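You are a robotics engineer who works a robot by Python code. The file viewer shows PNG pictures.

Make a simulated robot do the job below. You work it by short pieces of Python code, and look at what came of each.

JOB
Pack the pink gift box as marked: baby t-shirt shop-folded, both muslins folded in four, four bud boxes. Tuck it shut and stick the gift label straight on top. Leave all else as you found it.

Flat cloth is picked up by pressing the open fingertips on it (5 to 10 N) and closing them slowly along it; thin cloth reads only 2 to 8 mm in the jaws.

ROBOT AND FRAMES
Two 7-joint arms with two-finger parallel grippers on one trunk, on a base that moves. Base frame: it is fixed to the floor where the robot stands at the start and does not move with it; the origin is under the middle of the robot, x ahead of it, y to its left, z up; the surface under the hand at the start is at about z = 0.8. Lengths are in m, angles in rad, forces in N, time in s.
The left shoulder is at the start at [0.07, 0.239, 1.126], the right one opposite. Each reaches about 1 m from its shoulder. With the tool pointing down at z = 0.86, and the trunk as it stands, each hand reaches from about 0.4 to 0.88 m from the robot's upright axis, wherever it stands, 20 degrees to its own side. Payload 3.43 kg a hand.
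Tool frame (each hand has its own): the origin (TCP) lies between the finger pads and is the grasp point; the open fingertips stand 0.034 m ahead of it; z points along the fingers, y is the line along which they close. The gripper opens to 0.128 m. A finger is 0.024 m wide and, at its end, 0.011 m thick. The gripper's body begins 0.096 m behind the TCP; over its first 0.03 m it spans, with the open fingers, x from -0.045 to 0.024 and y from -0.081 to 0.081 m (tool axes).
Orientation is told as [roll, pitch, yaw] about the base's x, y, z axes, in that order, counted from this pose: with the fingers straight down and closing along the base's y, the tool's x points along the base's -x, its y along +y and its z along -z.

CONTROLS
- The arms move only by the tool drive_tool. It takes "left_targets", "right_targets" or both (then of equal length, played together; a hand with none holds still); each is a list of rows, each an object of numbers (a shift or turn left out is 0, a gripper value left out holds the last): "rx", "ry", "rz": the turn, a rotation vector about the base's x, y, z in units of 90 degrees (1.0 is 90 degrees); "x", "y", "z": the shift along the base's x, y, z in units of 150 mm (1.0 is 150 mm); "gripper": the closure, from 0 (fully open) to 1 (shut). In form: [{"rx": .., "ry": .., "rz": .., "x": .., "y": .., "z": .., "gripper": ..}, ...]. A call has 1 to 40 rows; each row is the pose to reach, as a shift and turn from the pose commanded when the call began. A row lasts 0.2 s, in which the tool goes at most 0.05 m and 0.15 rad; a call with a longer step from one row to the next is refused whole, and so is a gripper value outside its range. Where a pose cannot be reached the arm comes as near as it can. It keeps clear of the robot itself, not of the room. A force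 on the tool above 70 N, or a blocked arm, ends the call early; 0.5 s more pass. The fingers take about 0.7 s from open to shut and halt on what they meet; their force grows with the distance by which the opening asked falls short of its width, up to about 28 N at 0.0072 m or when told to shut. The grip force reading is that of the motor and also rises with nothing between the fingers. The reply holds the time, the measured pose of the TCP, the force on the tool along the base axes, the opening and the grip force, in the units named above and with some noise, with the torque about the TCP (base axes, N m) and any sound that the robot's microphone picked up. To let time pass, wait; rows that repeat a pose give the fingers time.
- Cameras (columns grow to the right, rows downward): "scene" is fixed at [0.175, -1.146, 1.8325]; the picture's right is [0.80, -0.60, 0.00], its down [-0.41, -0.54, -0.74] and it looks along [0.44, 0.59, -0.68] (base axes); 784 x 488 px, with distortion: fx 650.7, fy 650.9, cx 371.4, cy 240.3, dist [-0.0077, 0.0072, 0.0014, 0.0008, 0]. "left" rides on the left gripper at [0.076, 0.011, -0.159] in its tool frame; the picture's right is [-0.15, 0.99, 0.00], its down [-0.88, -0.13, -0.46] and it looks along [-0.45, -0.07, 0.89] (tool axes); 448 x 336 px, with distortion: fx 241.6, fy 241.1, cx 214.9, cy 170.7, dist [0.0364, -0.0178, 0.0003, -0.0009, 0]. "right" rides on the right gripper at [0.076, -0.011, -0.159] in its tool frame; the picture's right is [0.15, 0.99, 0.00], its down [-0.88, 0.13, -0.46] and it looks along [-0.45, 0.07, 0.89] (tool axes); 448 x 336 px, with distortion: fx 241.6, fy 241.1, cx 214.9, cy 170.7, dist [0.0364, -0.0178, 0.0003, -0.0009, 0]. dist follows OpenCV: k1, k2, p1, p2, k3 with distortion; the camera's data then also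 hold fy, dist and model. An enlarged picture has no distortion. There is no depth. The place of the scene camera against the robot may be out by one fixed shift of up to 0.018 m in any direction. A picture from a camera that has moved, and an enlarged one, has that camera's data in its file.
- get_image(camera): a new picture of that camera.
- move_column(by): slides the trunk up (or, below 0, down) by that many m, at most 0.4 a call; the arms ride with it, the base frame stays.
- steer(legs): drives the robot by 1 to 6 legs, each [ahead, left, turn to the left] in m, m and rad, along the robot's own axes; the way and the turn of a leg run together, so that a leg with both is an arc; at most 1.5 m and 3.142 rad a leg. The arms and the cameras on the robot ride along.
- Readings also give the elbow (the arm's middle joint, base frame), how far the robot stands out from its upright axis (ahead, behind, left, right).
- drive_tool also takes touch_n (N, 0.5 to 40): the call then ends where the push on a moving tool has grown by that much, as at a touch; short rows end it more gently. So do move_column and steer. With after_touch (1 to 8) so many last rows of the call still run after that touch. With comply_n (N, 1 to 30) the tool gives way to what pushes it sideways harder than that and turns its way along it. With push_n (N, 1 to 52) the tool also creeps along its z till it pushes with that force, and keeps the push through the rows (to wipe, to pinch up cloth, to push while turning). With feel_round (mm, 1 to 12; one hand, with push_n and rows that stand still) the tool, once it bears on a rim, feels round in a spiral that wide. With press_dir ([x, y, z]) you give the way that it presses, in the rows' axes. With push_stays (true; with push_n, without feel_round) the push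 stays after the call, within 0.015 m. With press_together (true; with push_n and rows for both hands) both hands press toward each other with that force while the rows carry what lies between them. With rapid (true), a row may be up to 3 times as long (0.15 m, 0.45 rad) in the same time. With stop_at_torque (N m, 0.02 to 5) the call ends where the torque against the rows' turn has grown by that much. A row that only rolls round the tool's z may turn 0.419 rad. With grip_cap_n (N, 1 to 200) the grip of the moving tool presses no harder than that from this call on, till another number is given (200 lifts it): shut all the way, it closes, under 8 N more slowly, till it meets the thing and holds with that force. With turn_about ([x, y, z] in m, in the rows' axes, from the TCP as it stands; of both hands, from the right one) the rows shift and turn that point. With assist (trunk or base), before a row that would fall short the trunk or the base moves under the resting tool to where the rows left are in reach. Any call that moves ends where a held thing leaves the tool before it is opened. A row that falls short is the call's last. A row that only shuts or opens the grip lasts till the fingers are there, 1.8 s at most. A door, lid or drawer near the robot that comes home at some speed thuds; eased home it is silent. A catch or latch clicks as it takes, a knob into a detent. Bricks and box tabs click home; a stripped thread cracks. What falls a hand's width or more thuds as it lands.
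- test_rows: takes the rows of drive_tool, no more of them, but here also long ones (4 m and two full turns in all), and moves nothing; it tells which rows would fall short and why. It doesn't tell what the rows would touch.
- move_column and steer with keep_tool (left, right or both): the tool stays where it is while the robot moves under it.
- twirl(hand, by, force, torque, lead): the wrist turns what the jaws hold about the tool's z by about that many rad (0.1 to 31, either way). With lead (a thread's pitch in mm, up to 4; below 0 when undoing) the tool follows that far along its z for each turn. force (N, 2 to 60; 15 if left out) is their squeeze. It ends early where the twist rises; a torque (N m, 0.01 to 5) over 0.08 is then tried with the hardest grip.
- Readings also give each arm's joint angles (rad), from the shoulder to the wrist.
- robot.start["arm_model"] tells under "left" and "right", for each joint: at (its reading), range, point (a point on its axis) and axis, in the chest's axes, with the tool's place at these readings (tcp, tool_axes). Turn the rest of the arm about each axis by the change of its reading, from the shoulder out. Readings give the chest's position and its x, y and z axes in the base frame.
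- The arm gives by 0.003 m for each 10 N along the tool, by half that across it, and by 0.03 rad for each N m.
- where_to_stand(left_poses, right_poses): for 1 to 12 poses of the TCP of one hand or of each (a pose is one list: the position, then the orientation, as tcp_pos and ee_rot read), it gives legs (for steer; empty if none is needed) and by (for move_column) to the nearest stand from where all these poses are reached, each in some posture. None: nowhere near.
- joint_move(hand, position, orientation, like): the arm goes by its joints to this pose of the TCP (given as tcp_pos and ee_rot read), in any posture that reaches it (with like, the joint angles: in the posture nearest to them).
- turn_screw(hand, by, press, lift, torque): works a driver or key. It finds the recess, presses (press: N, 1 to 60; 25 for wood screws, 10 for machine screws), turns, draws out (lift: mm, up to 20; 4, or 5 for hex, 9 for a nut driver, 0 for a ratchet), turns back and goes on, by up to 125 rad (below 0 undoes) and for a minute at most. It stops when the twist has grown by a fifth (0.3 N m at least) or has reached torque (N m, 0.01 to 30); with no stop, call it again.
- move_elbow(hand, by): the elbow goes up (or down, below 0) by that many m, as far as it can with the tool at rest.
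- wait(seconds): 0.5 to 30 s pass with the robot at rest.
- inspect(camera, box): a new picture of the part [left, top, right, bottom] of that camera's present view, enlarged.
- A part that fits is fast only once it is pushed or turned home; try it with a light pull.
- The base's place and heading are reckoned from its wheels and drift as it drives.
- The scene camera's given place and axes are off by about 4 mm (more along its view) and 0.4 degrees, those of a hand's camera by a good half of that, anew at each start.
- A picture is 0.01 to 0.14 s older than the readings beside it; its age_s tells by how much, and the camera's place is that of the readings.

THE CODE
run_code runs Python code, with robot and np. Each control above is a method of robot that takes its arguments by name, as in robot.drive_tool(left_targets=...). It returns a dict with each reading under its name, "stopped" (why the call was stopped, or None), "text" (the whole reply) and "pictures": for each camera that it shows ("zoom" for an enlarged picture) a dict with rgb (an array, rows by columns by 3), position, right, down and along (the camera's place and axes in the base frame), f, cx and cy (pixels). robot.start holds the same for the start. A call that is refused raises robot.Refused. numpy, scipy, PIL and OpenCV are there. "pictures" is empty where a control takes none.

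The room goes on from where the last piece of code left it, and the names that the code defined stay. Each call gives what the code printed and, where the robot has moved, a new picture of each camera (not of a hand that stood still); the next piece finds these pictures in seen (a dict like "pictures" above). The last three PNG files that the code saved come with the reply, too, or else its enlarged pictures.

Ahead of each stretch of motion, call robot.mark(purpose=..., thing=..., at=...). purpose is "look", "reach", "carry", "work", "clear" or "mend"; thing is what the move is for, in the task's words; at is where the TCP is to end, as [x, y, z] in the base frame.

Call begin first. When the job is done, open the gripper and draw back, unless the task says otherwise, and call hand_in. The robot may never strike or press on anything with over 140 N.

Request:
begin()

```text
The code runs in /workdir/runs/start0.
time: 0.0
left_tcp_pos: [0.6375, 0.1251, 1.0631]
left_ee_rot: [0.002, 0.0, 0.0]
left_force: [0.0, 0.0, 0.0]
left_ft_torque: [0.0, 0.0, 0.0]
left_grip_width: 0.1281
left_grip_force: 0.0
left_joint angles: [1.897, 0.468, -1.607, 1.532, -1.286, 1.691, -2.066]
left_elbow: [0.446, 0.404, 1.252]
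right_tcp_pos: [0.4542, -0.2588, 1.0681]
right_ee_rot: [0.003, 0.002, 0.0]
right_force: [0.0, 0.0, 0.0]
right_ft_torque: [0.0, 0.0, 0.0]
right_grip_width: 0.1281
right_grip_force: 0.0
right_joint angles: [2.044, 0.939, -1.607, 2.176, -1.145, 1.689, -1.883]
right_elbow: [0.319, -0.566, 1.252]
trunk travel left (down, up): [-0.606, 0.334]
robot x, y, heading: [-0.001, 0.0031, -0.003]
stands out: [0.69, 0.3, 0.48, 0.64]
chest position: [0.0046, -0.0008, 1.1255]
chest axes: [[1.0, 0.0, -0.0041], [0.0, 1.0, 0.0007], [0.0041, -0.0007, 1.0]]
at 0 s; pictures: scene, right, left
```

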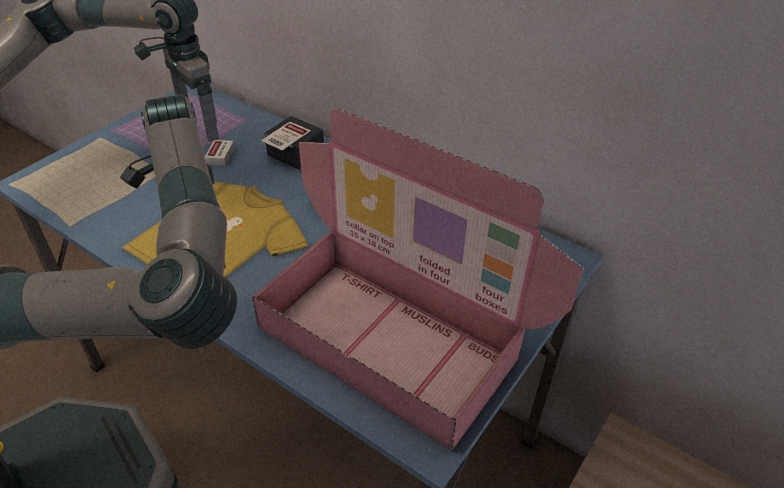

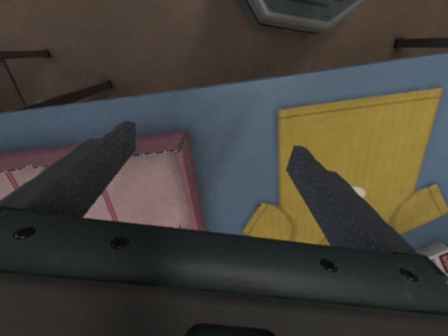

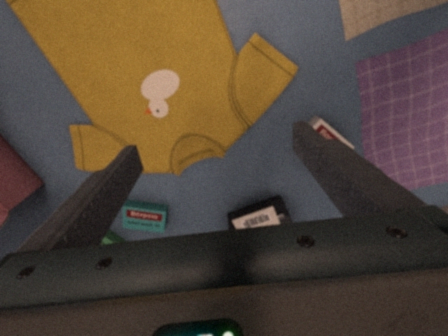

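```python
import numpy as np, cv2
from PIL import Image
print(robot.start.keys())
for k,v in robot.start['pictures'].items():
    print(k,{a:(b if a!='rgb' else b.shape) for a,b in v.items()})
print(robot.start['arm_model'])
r=robot.inspect(camera='scene',box=[240,90,600,470])
Image.fromarray(r['pictures']['zoom']['rgb']).save('a.png')
print({a:(b if a!='rgb' else b.shape) for a,b in r['pictures']['zoom'].items()})
r=robot.inspect(camera='scene',box=[0,80,340,300])
Image.fromarray(r['pictures']['zoom']['rgb']).save('b.png')
r=robot.inspect(camera='scene',box=[320,130,540,330])
Image.fromarray(r['pictures']['zoom']['rgb']).save('c.png')
```

```text
dict_keys(['stopped', 'text', 'time', 'left_tcp_pos', 'left_ee_rot', 'left_force', 'left_ft_torque', 'left_grip_width', 'left_grip_force', 'left_joint angles', 'left_elbow', 'right_tcp_pos', 'right_ee_rot', 'right_force', 'right_ft_torque', 'right_grip_width', 'right_grip_force', 'right_joint angles', 'right_elbow', 'trunk travel left (down, up)', 'robot x, y, heading', 'stands out', 'chest position', 'chest axes', 'pictures', 'arm_model'])
scene {'position': array([ 0.175 , -1.146 ,  1.8325]), 'right': array([ 0.7989, -0.6015,  0.    ]), 'down': array([-0.4067, -0.5401, -0.7368]), 'along': array([ 0.4432,  0.5886, -0.6761]), 'f': 650.7, 'cx': 371.4, 'cy': 240.3, 'fy': 650.9, 'dist': array([-0.0077,  0.0072,  0.0014,  0.0008,  0.    ]), 'model': 'radial', 'age_s': 0.054, 'rgb': (488, 784, 3)}
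right {'position': array([ 0.378 , -0.2722,  1.2281]), 'right': array([-0.1472,  0.9891,  0.0036]), 'down': array([0.8817, 0.1295, 0.4537]), 'along': array([ 0.4483,  0.07  , -0.8912]), 'f': 241.6, 'cx': 214.9, 'cy': 170.7, 'fy': 241.1, 'dist': array([ 0.0364, -0.0178,  0.0003, -0.0009,  0.    ]), 'model': 'radial', 'age_s': 0.023, 'rgb': (336, 448, 3)}
left {'position': array([0.5611, 0.1365, 1.2227]), 'right': array([0.1465, 0.9892, 0.0016]), 'down': array([ 0.8811, -0.1312,  0.4544]), 'along': array([ 0.4497, -0.0652, -0.8908]), 'f': 241.6, 'cx': 214.9, 'cy': 170.7, 'fy': 241.1, 'dist': array([ 0.0364, -0.0178,  0.0003, -0.0009,  0.    ]), 'model': 'radial', 'age_s': 0.055, 'rgb': (336, 448, 3)}
{'left': {'at': [1.89717, 0.46845, -1.60727, 1.5317, -1.28718, 1.69122, -2.06682], 'range': [[-1.15192, 2.96706], [-0.40143, 2.56563], [-2.56563, 2.56563], [0.03491, 2.51327], [-2.86234, 2.86234], [-2.00713, 2.00713], [-3.00197, 3.00197]], 'point': [[0.0654, 0.1641, 0.0005], [0.0654, 0.2402, 0.0005], [0.1739, 0.2983, 0.0376], [0.4413, 0.4046, 0.128], [0.519, 0.3264, 0.1507], [0.6269, 0.1265, 0.179], [0.6273, 0.1266, 0.124]], 'axis': [[0.0, -1.0, 0.0007], [-0.3245, 0.0007, 0.9459], [-0.844, -0.4517, -0.2892], [0.3087, 0.0319, -0.9506], [-0.4713, 0.8733, -0.1238], [0.8796, 0.4757, 0.0072], [-0.0081, -0.0002, 1.0]], 'slides': [False, False, False, False, False, False, False], 'tcp': [0.6288, 0.1266, -0.057], 'tool_axes': [[-1.0, 0.0002, -0.0081], [0.0002, 1.0, 0.0002], [0.0081, 0.0002, -1.0]]}, 'right': {'at': [2.04448, 0.93899, -1.60832, 2.1773, -1.14424, 1.68983, -1.88321], 'range': [[-1.15192, 2.96706], [-0.40143, 2.56563], [-2.56563, 2.56563], [0.03491, 2.51327], [-2.86234, 2.86234], [-2.00713, 2.00713], [-3.00197, 3.00197]], 'point': [[0.0654, -0.1625, 0.0007], [0.0654, -0.2387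, 0.0008], [0.1328, -0.3424, 0.0358], [0.314, -0.565, 0.1284], [0.3744, -0.4739, 0.1551], [0.4439, -0.2576, 0.183], [0.4443, -0.2575, 0.128]], 'axis': [[0.0, -1.0, 0.0007], [0.4598, -0.0006, -0.888], [0.5244, -0.8068, 0.2721], [-0.4326, 0.0227, 0.9013], [0.3037, 0.9449, 0.1219], [-0.9518, 0.3066, -0.0056], [0.0064, 0.0014, -1.0]], 'slides': [False, False, False, False, False, False, False], 'tcp': [0.4454, -0.2573, -0.053], 'tool_axes': [[-1.0, -0.0008, -0.0064], [-0.0008, 1.0, 0.0014], [0.0064, 0.0014, -1.0]]}}
{'position': array([ 0.175 , -1.146 ,  1.8325]), 'right': array([ 0.7989, -0.6015,  0.    ]), 'down': array([-0.4067, -0.5401, -0.7368]), 'along': array([ 0.4432,  0.5886, -0.6761]), 'f': 836.0, 'cx': 329.5, 'cy': 193.3, 'age_s': 0.054, 'rgb': (488, 784, 3)}
at 0 s; pictures: a.png, b.png, c.png
```

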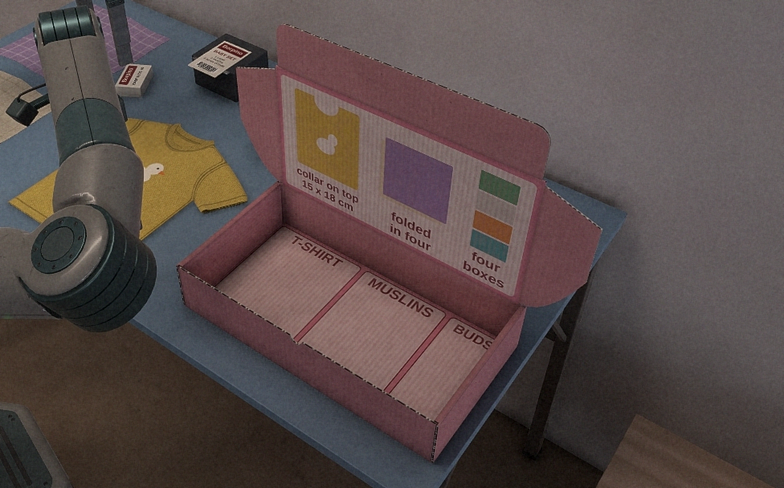

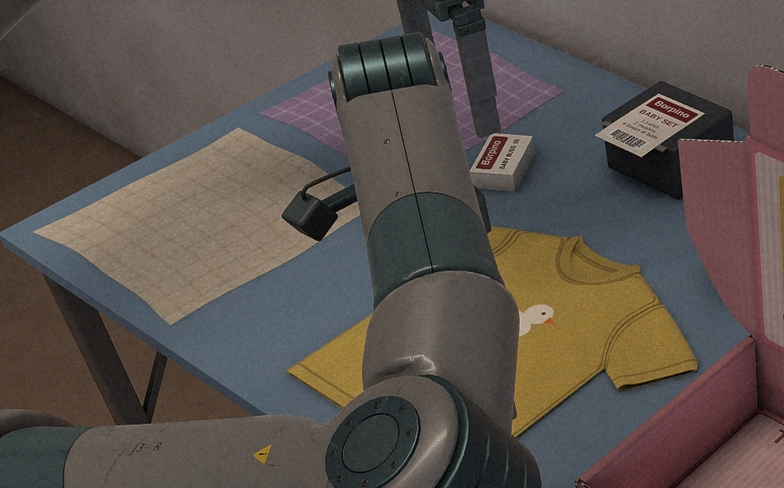

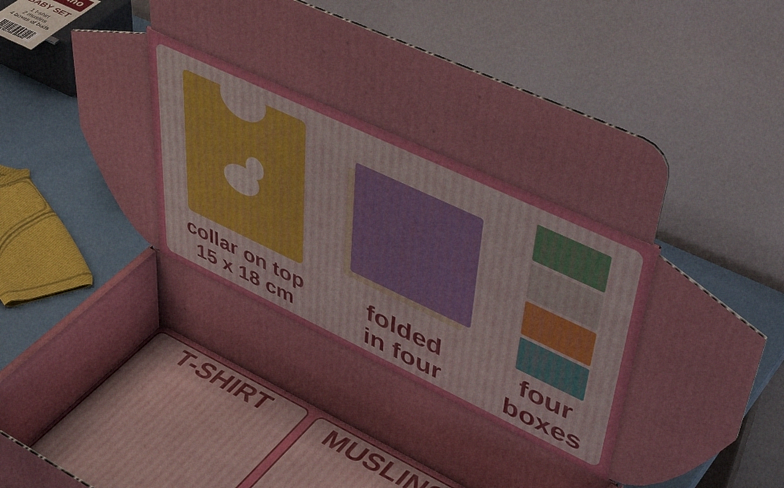

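```python
import pickle,os
def brighten(a,g=0.7):
    a=a.astype(np.float32)/255
    a=a/np.percentile(a,99.7)
    return (np.clip(a,0,1)**g*255).astype(np.uint8)
def zoom(cam,box,name=None,g=0.8):
    r=robot.inspect(camera=cam,box=box)
    p=r['pictures']['zoom']
    if name: Image.fromarray(brighten(p['rgb'],g)).save(name)
    return p
S0=robot.start['pictures']
for k in ['left','right']:
    Image.fromarray(brighten(S0[k]['rgb'])).resize((1344,1008),Image.BICUBIC).save(k+'.png')
Image.fromarray(brighten(S0['scene']['rgb'])).resize((1568,976),Image.BICUBIC).save('scene.png')
```

```text
at 0 s; pictures: left.png, right.png, scene.png
```

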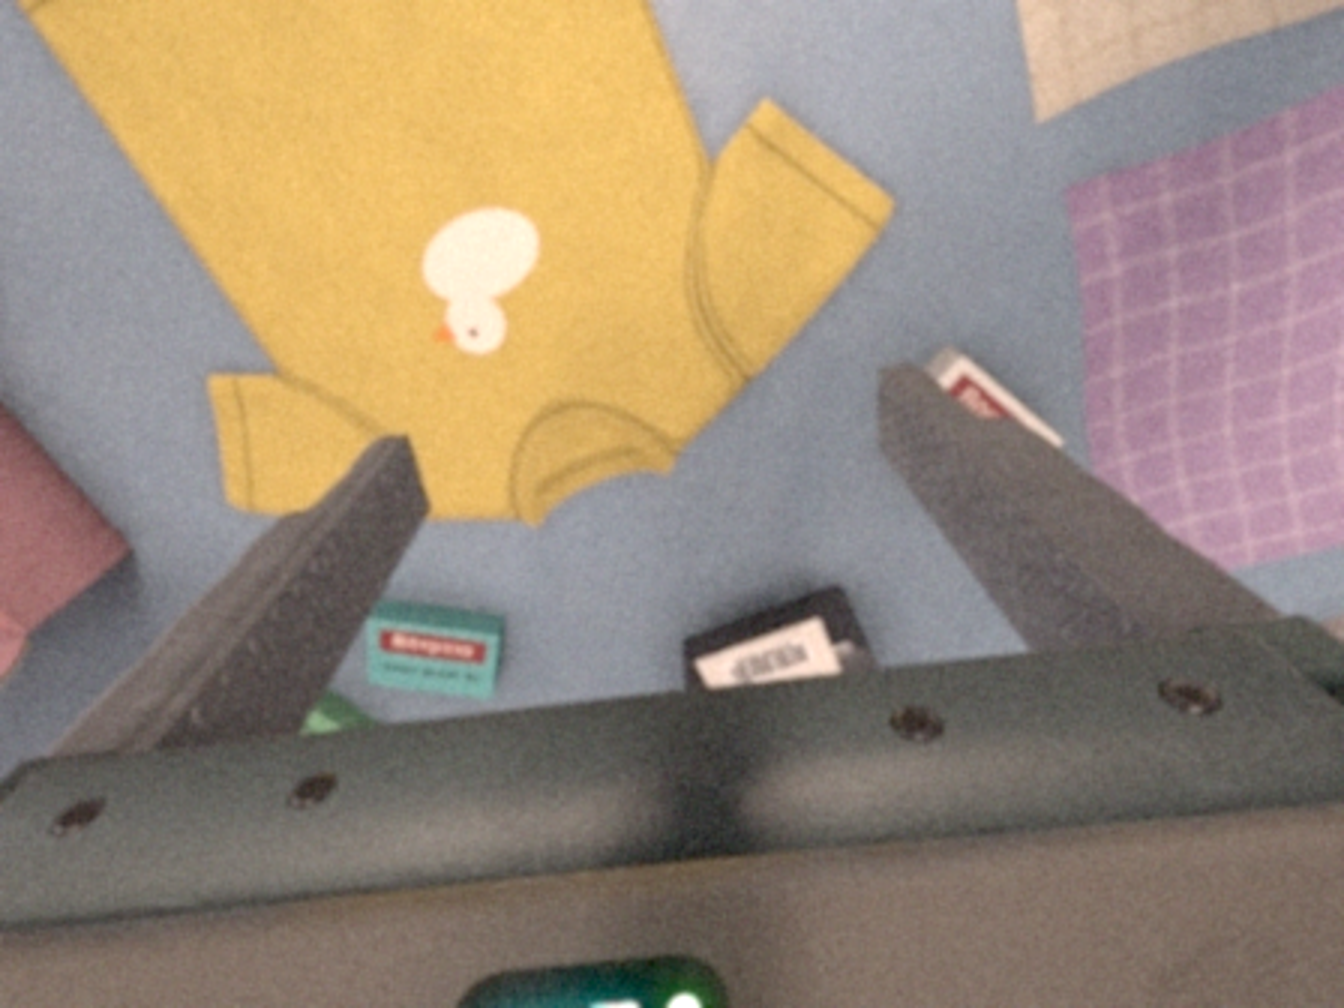

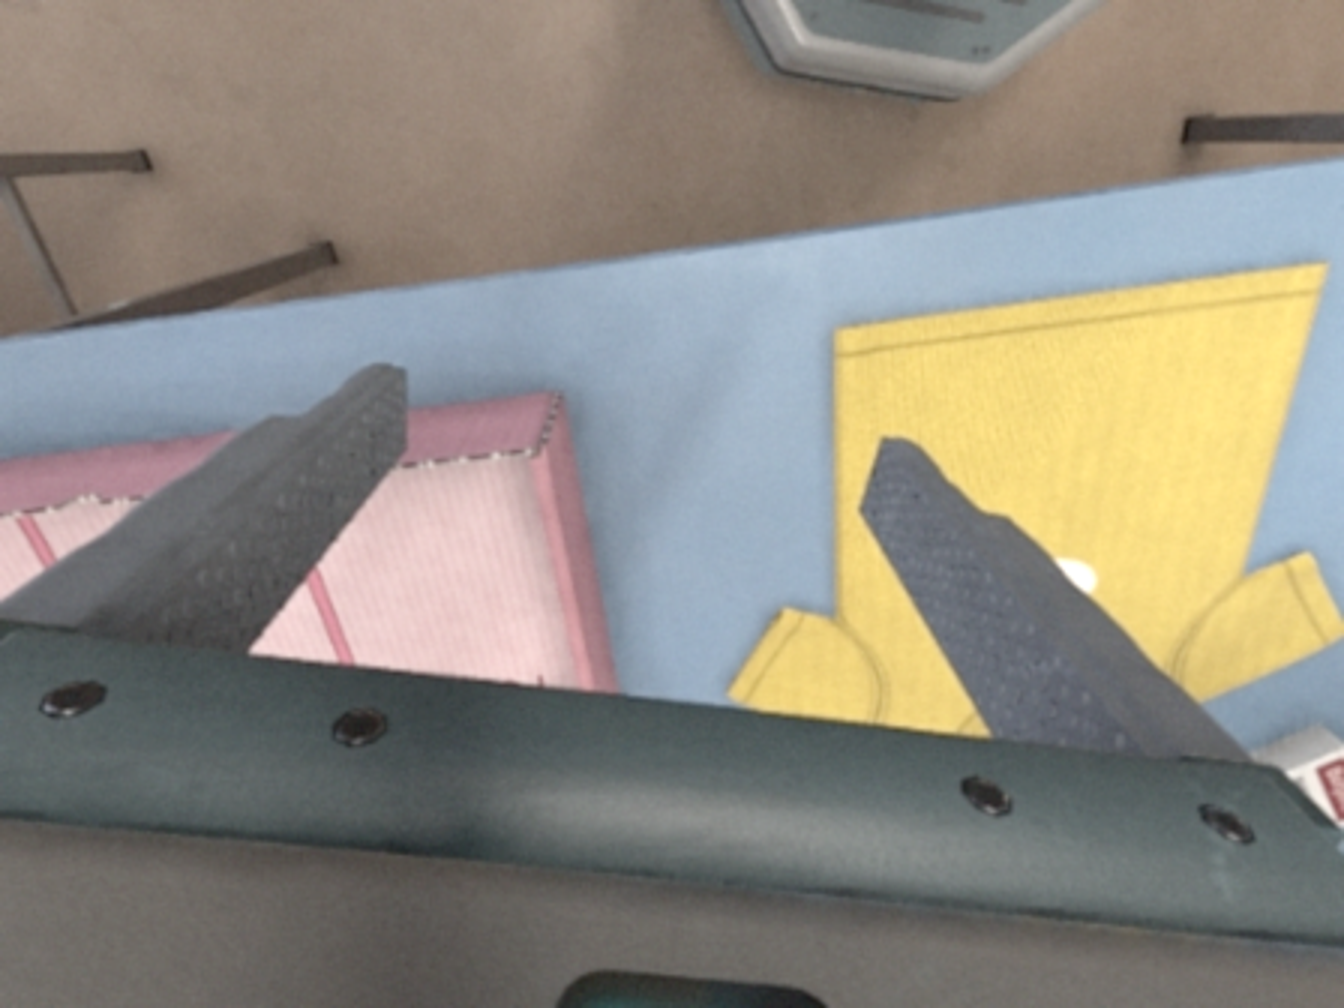

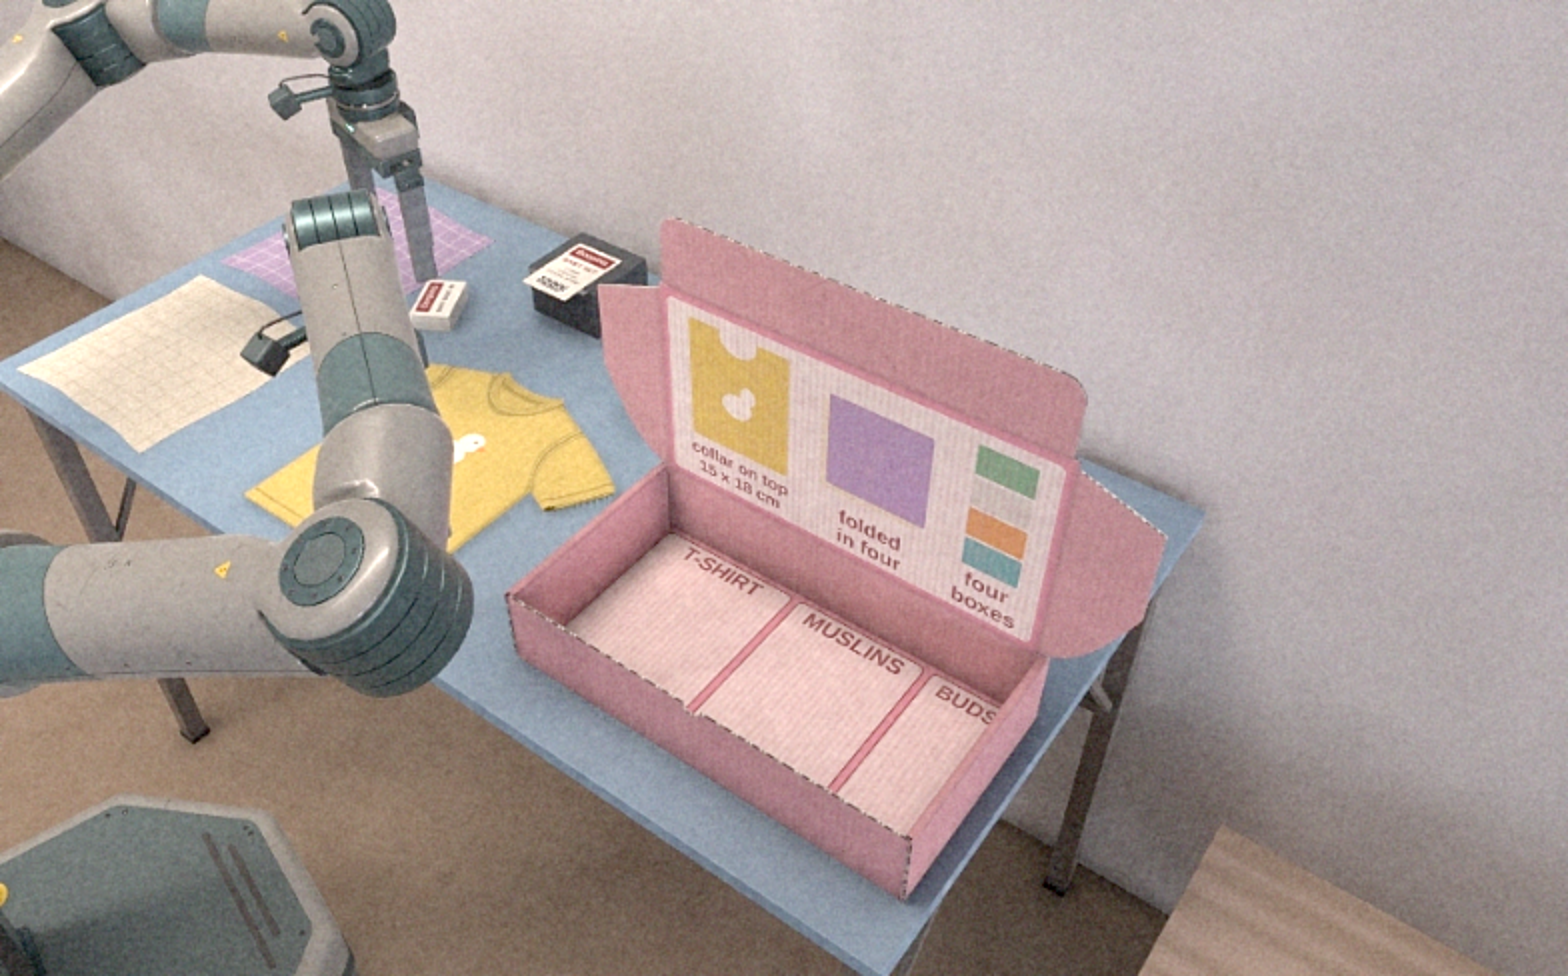

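```python
from scipy.spatial.transform import Rotation as Rot
def camR(p): return np.array([p['right'],p['down'],p['along']],float)
def Kd(p):
    K=np.array([[p['f'],0,p['cx']],[0,p.get('fy',p['f']),p['cy']],[0,0,1]],float)
    d=np.array(p.get('dist',np.zeros(5)),float)
    return K,d
def ray(p,uv):
    K,d=Kd(p)
    n=cv2.undistortPoints(np.array(uv,float).reshape(-1,1,2),K,d).reshape(-1,2)
    v=np.c_[n,np.ones(len(n))]@camR(p)
    return v/np.linalg.norm(v,axis=1,keepdims=True)
def onz(p,uv,z=0.8):
    v=ray(p,uv); o=np.array(p['position'])
    t=(z-o[2])/v[:,2]
    out=o+v*t[:,None]
    return out[0] if np.ndim(uv)==1 else out
def proj(p,P):
    P=np.array(P,float); one=P.ndim==1; P=P.reshape(-1,3)
    K,d=Kd(p)
    c=(P-np.array(p['position']))@camR(p).T
    x=c[:,0]/c[:,2]; y=c[:,1]/c[:,2]; r2=x*x+y*y
    k=1+d[0]*r2+d[1]*r2*r2+d[4]*r2**3
    xd=x*k+2*d[2]*x*y+d[3]*(r2+2*x*x); yd=y*k+d[2]*(r2+2*y*y)+2*d[3]*x*y
    uv=np.c_[K[0,0]*xd+K[0,2],K[1,1]*yd+K[1,2]]
    uv[(c[:,2]<=0)|(r2>3)]=-1e4
    return uv[0] if one else uv
def tri(obs):
    A=np.zeros((3,3));b=np.zeros(3)
    for p,uv in obs:
        v=ray(p,uv)[0];M=np.eye(3)-np.outer(v,v);A+=M;b+=M@np.array(p['position'])
    X=np.linalg.solve(A,b)
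    return X,[np.round(proj(p,X)-np.array(uv),1) for p,uv in obs]
def ortho(p,xr=(0.3,1.1),yr=(-0.85,0.85),z=0.8,res=0.001,grid=0.05,name=None,g=0.8):
    # top view: up = +x, left = +y
    xs=np.arange(xr[1],xr[0],-res); ys=np.arange(yr[1],yr[0],-res)
    X,Y=np.meshgrid(xs,ys,indexing='ij')
    uv=proj(p,np.c_[X.ravel(),Y.ravel(),np.full(X.size,z)]).astype(np.float32)
    im=cv2.remap(brighten(p['rgb'],g),uv[:,0].reshape(X.shape),uv[:,1].reshape(X.shape),cv2.INTER_CUBIC)
    im=np.ascontiguousarray(im)
    if grid:
        ov=im.copy()
        for x in np.arange(np.ceil(xr[0]/grid)*grid,xr[1],grid):
            r=int(round((xr[1]-x)/res)); cv2.line(ov,(0,r),(im.shape[1],r),(0,255,255),1)
        for y in np.arange(np.ceil(yr[0]/grid)*grid,yr[1],grid):
            c=int(round((yr[1]-y)/res)); cv2.line(ov,(c,0),(c,im.shape[0]),(0,255,255),1)
        im=cv2.addWeighted(im,0.75,ov,0.25,0)
        for x in np.arange(np.ceil(xr[0]/grid)*grid,xr[1],grid):
            r=int(round((xr[1]-x)/res)); cv2.putText(im,'%.2f'%x,(2,r-2),0,0.4,(255,0,0),1)
        for y in np.arange(np.ceil(yr[0]/grid)*grid,yr[1],grid):
            c=int(round((yr[1]-y)/res)); cv2.putText(im,'%.2f'%y,(c+2,12),0,0.4,(255,0,0),1)
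    if name: Image.fromarray(im).save(name)
    return im
np.set_printoptions(precision=4,suppress=True,linewidth=160)
for k in ['scene','left','right']: ortho(S0[k],name='o_'+k+'.png')
```

```text
at 0 s; pictures: o_scene.png, o_left.png, o_right.png
```

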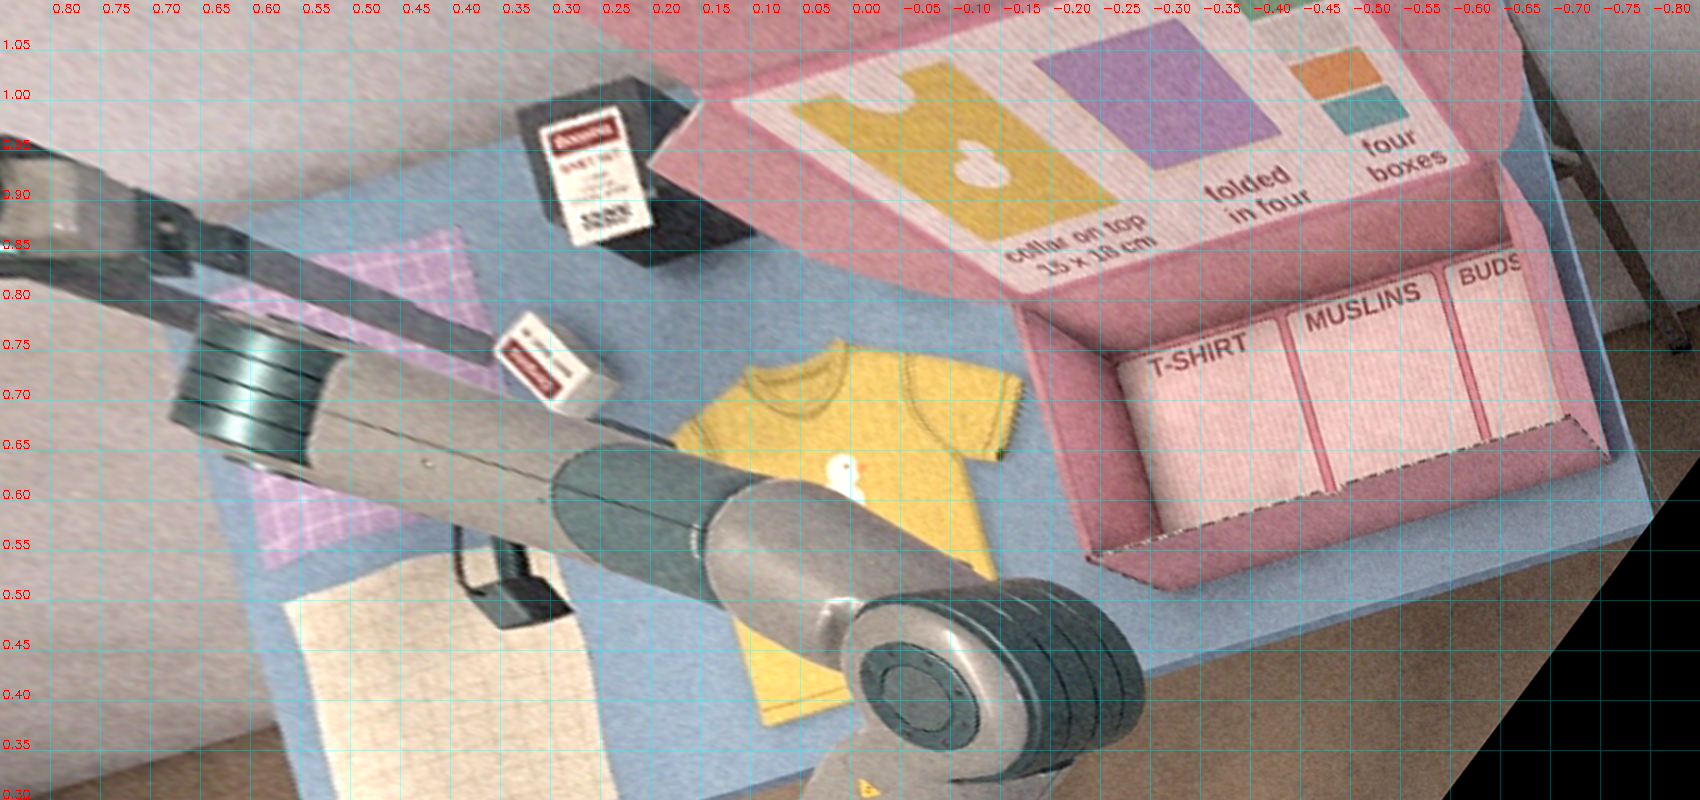

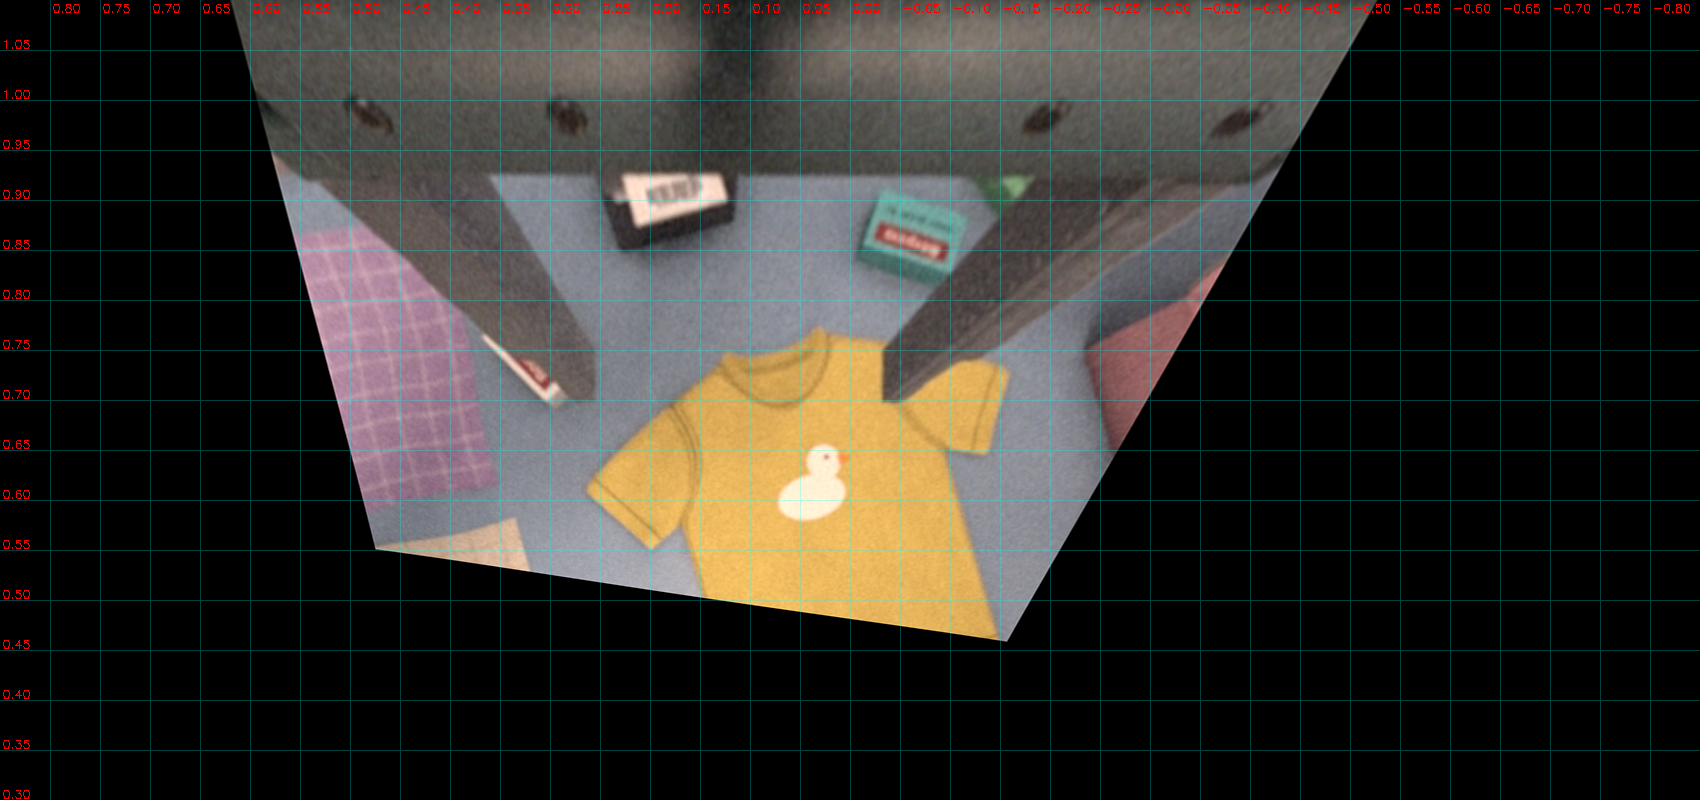

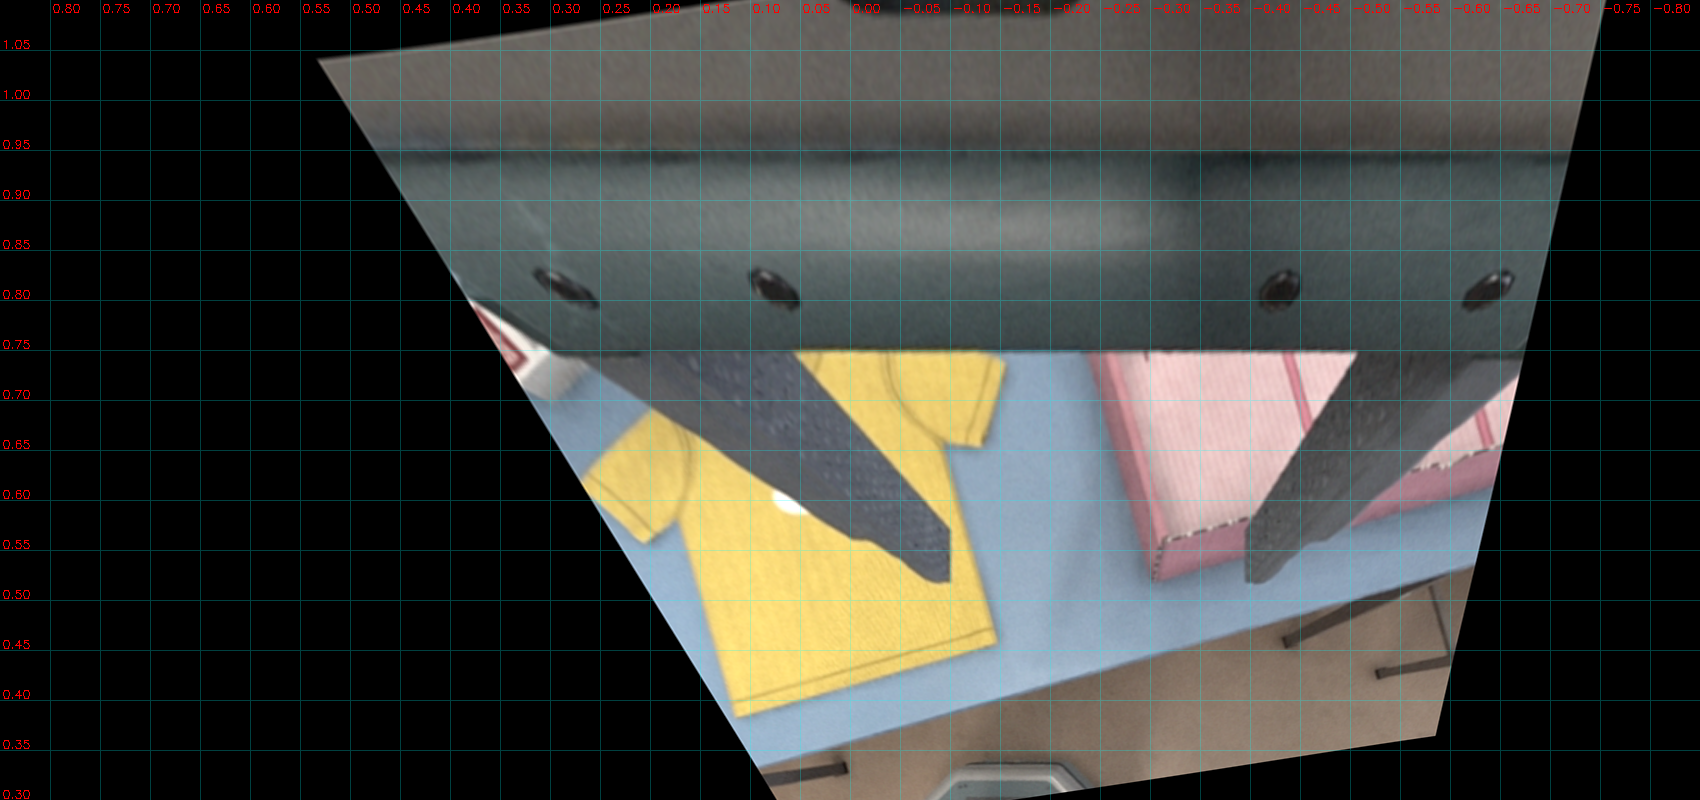

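```python
def zshow(cam,box,name,g=0.8,scale=1.5,ticks=True):
    p=zoom(cam,box)
    im=brighten(p['rgb'],g)
    if scale!=1: im=cv2.resize(im,None,fx=scale,fy=scale,interpolation=cv2.INTER_CUBIC)
    q=dict(p); q['f']=p['f']*scale; q['cx']=(p['cx']+0.5)*scale-0.5; q['cy']=(p['cy']+0.5)*scale-0.5; q['rgb']=im.copy()
    if 'fy' in q: q['fy']=p['fy']*scale
    Image.fromarray(im).save(name)
    return q
Z1=zshow('scene',[240,200,440,400],'a.png',scale=2)
Z2=zshow('scene',[400,200,620,460],'b.png',scale=2)
Z3=zshow('scene',[190,95,370,215],'c.png',scale=2)
```

```text
at 0 s; pictures: a.png, b.png, c.png
```

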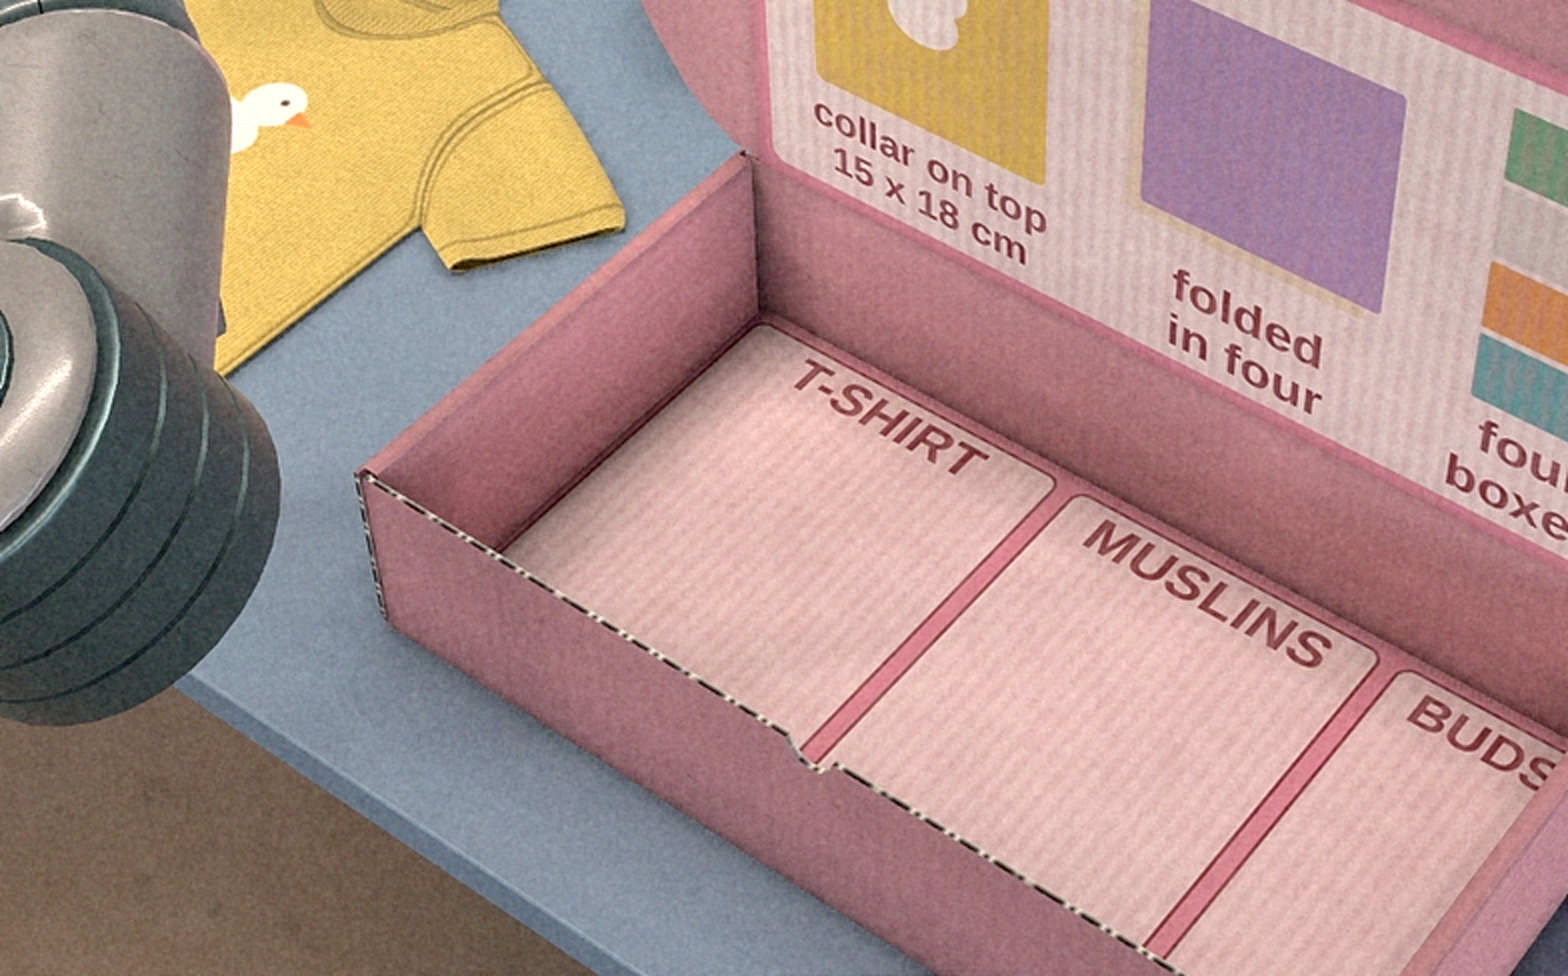

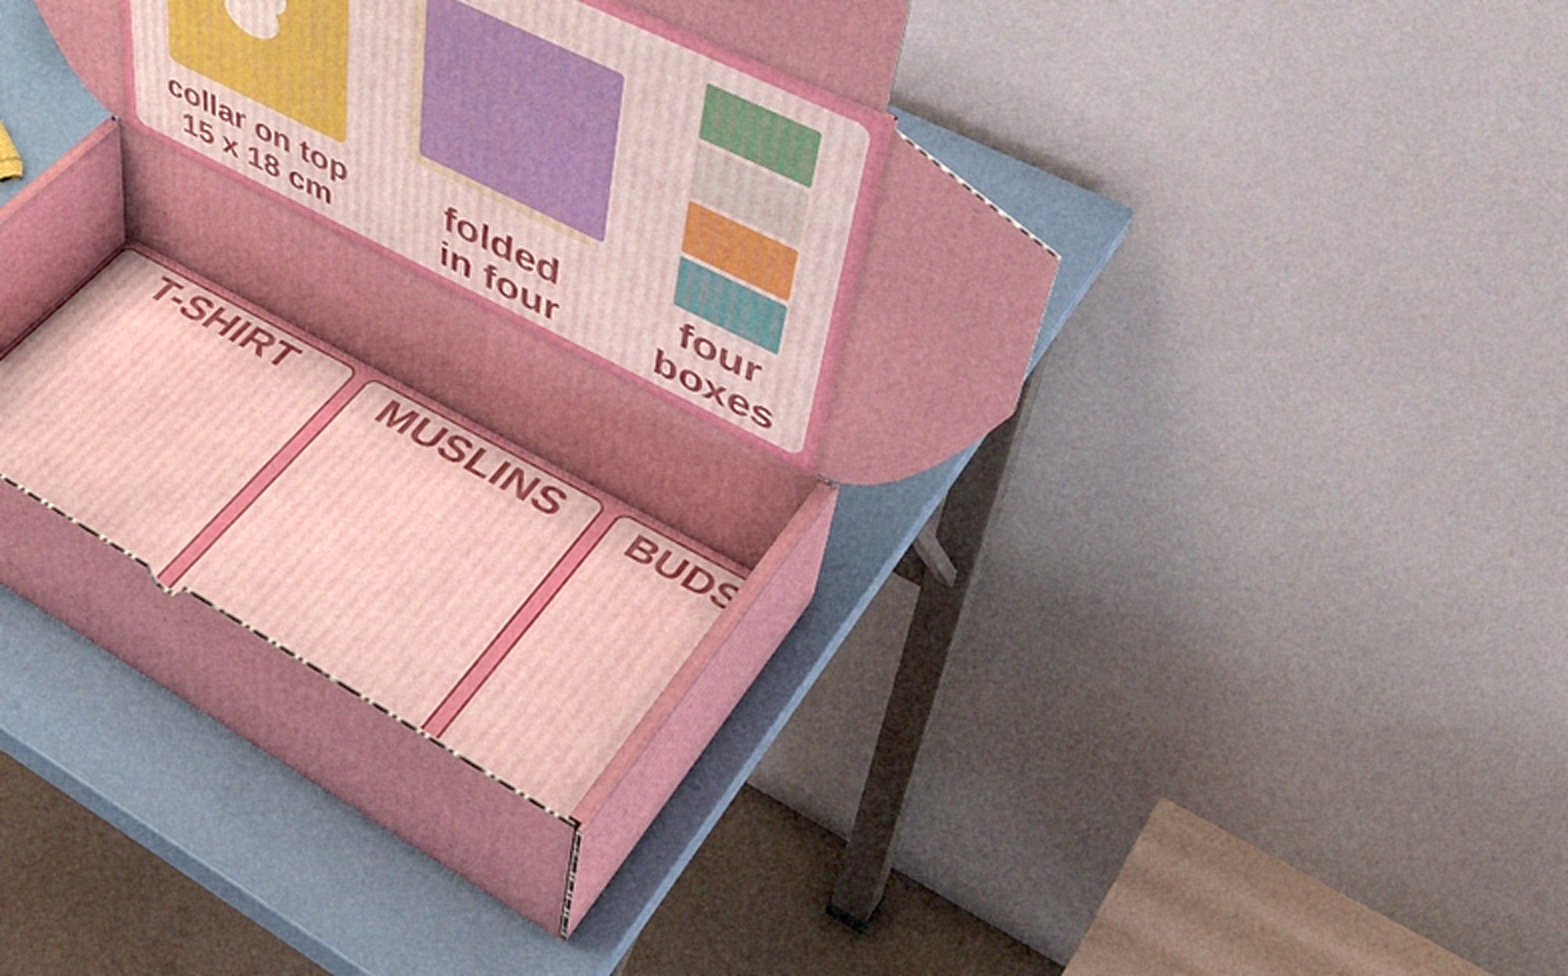

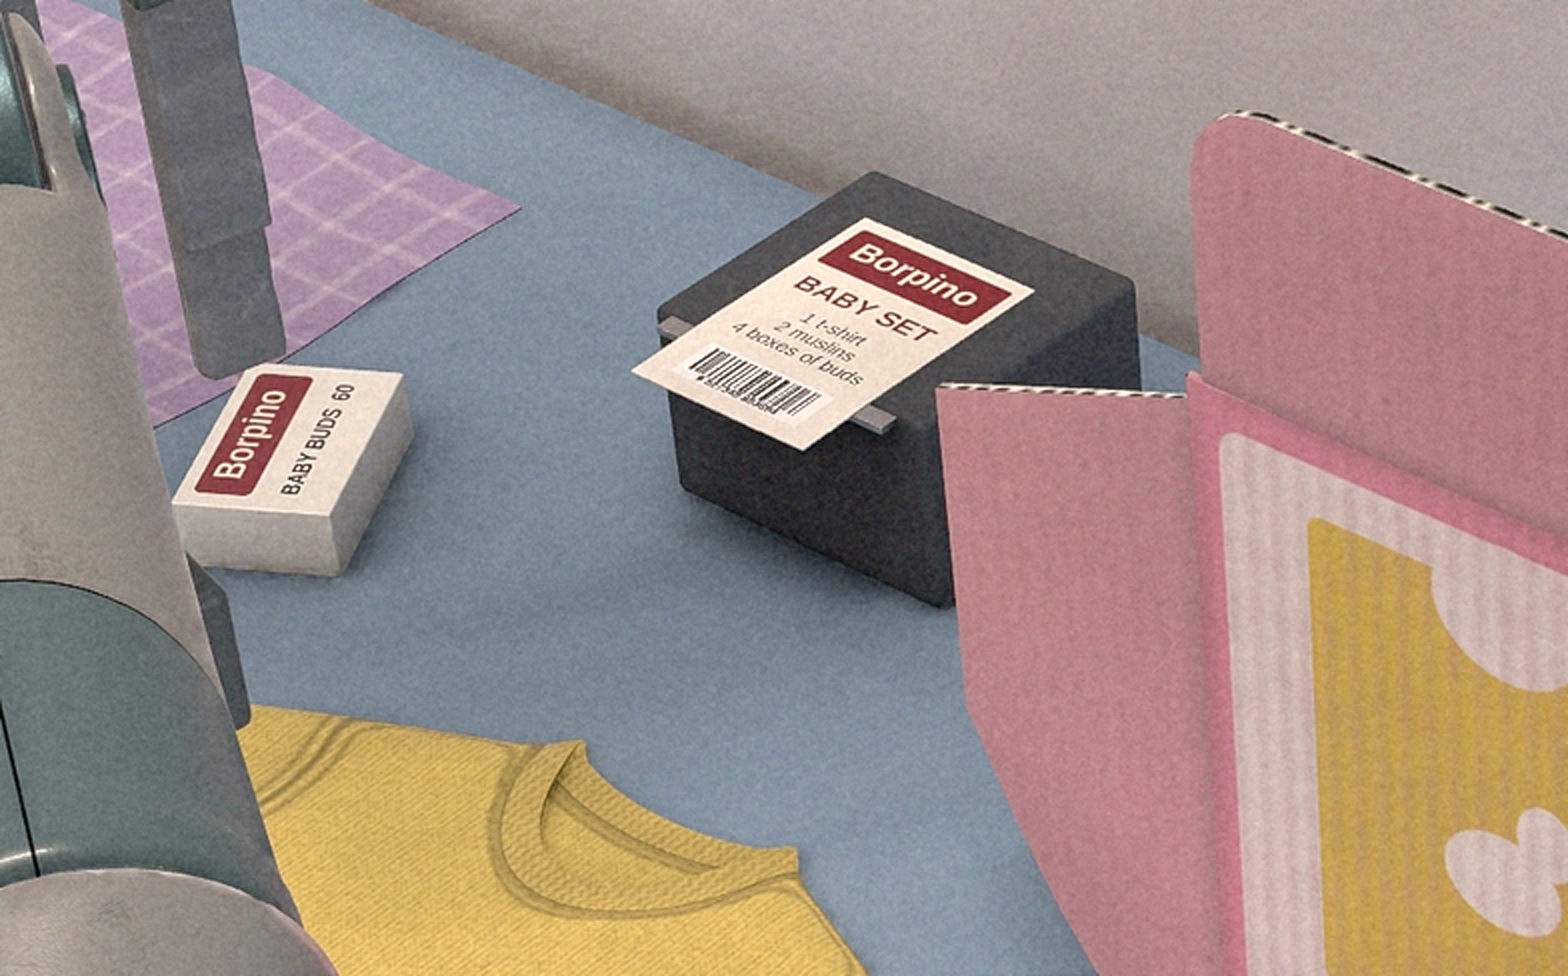

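```python
from scipy.optimize import least_squares
def s3(u,v): return ((u+0.5)/3-0.5,(v+0.5)/3-0.5)
def s2(u,v): return ((u+0.5)/2-0.5,(v+0.5)/2-0.5)
L0,R0,C0=S0['left'],S0['right'],S0['scene']
F={
 'rcuff_lo':[('s',Z1,(452,270)),('l',L0,s3(209,375)),('r',R0,s3(785,607))],
 'rcuff_hi':[('s',Z1,(625,227)),('l',L0,s3(229,507)),('r',R0,s3(729,694))],
 'rpit':[('s',Z1,(422,228)),('l',L0,s3(276,373)),('r',R0,s3(836,617))],
 'lcuff_lo':[('l',L0,s3(767,98)),('r',R0,s3(1308,552))],
 'lpit':[('l',L0,s3(710,163)),('r',R0,s3(1247,570))],
 'lhem':[('s',C0,s2(246,494)),('r',R0,s3(1326,264))],
 'rcollar':[('s',Z3,(797,848)),('l',L0,s3(537,526))],
 'lcollar':[('s',Z3,(583,741)),('l',L0,s3(672,470))],
 'eye':[('s',Z1,(286,102)),('l',L0,s3(473,333))],
 'box_b':[('s',Z1,(385,620)),('r',R0,s3(562,392))],
 'box_t':[('s',Z1,(360,472)),('r',R0,s3(542,452))],
 'purp':[('s',Z3,(521,208)),('l',L0,s3(1235,570))],
 'lab1':[('s',Z3,(632,371)),('l',L0,s3(824,618))],
 'lab2':[('s',Z3,(804,449)),('l',L0,s3(695,657))],
}
def adj(p,d):
    q=dict(p); Rm=Rot.from_rotvec(d[3:6]).as_matrix()
    q['position']=np.array(p['position'])+d[:3]
    for k in ['right','down','along']: q[k]=Rm@np.array(p[k])
    return q
names=list(F)
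X0=np.array([tri([(p,uv) for c,p,uv in F[n]])[0] for n in names])
def res(x):
    D={'s':x[0:6],'l':x[6:12],'r':x[12:18]}; X=x[18:].reshape(-1,3); out=[]
    for i,n in enumerate(names):
        for c,p,uv in F[n]:
            e=(proj(adj(p,D[c]),X[i])-np.array(uv))/p['f']/(0.0008 if c=='s' else 0.002)
            out+=list(e)
    out+=list(x[0:3]/0.011)+list(x[3:6]/0.005)+list(x[6:9]/0.002)+list(x[9:12]/0.003)+list(x[12:15]/0.002)+list(x[15:18]/0.003)
    return np.array(out)
sol=least_squares(res,np.r_[np.zeros(18),X0.ravel()])
print(sol.cost,sol.x[:18].reshape(3,6))
for n,X in zip(names,sol.x[18:].reshape(-1,3)): print(n,X)
DS=sol.x[:6]
```

```text
10.067262563398337 [[ 0.0067  0.0068  0.0146  0.0018  0.0015  0.0017]
 [ 0.0003 -0.0003  0.0008  0.     -0.0016  0.0003]
 [-0.0005  0.     -0.0013 -0.0002  0.0009 -0.0008]]
rcuff_lo [ 0.6465 -0.1324  0.8066]
rcuff_hi [ 0.7293 -0.1557  0.8062]
rpit [ 0.6511 -0.095   0.8043]
lcuff_lo [0.5529 0.1992 0.8053]
lpit [0.5761 0.169  0.8028]
lhem [0.3829 0.1138 0.7989]
rcollar [0.7724 0.034  0.8051]
lcollar [0.7472 0.1264 0.8018]
eye [0.6437 0.025  0.8056]
box_b [ 0.515  -0.3008  0.807 ]
box_t [ 0.5161 -0.3013  0.8993]
purp [0.9604 0.5856 0.6899]
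lab1 [0.8205 0.2033 0.875 ]
lab2 [0.8376 0.1259 0.877 ]
at 0 s; pictures: none, as the robot has not moved
```

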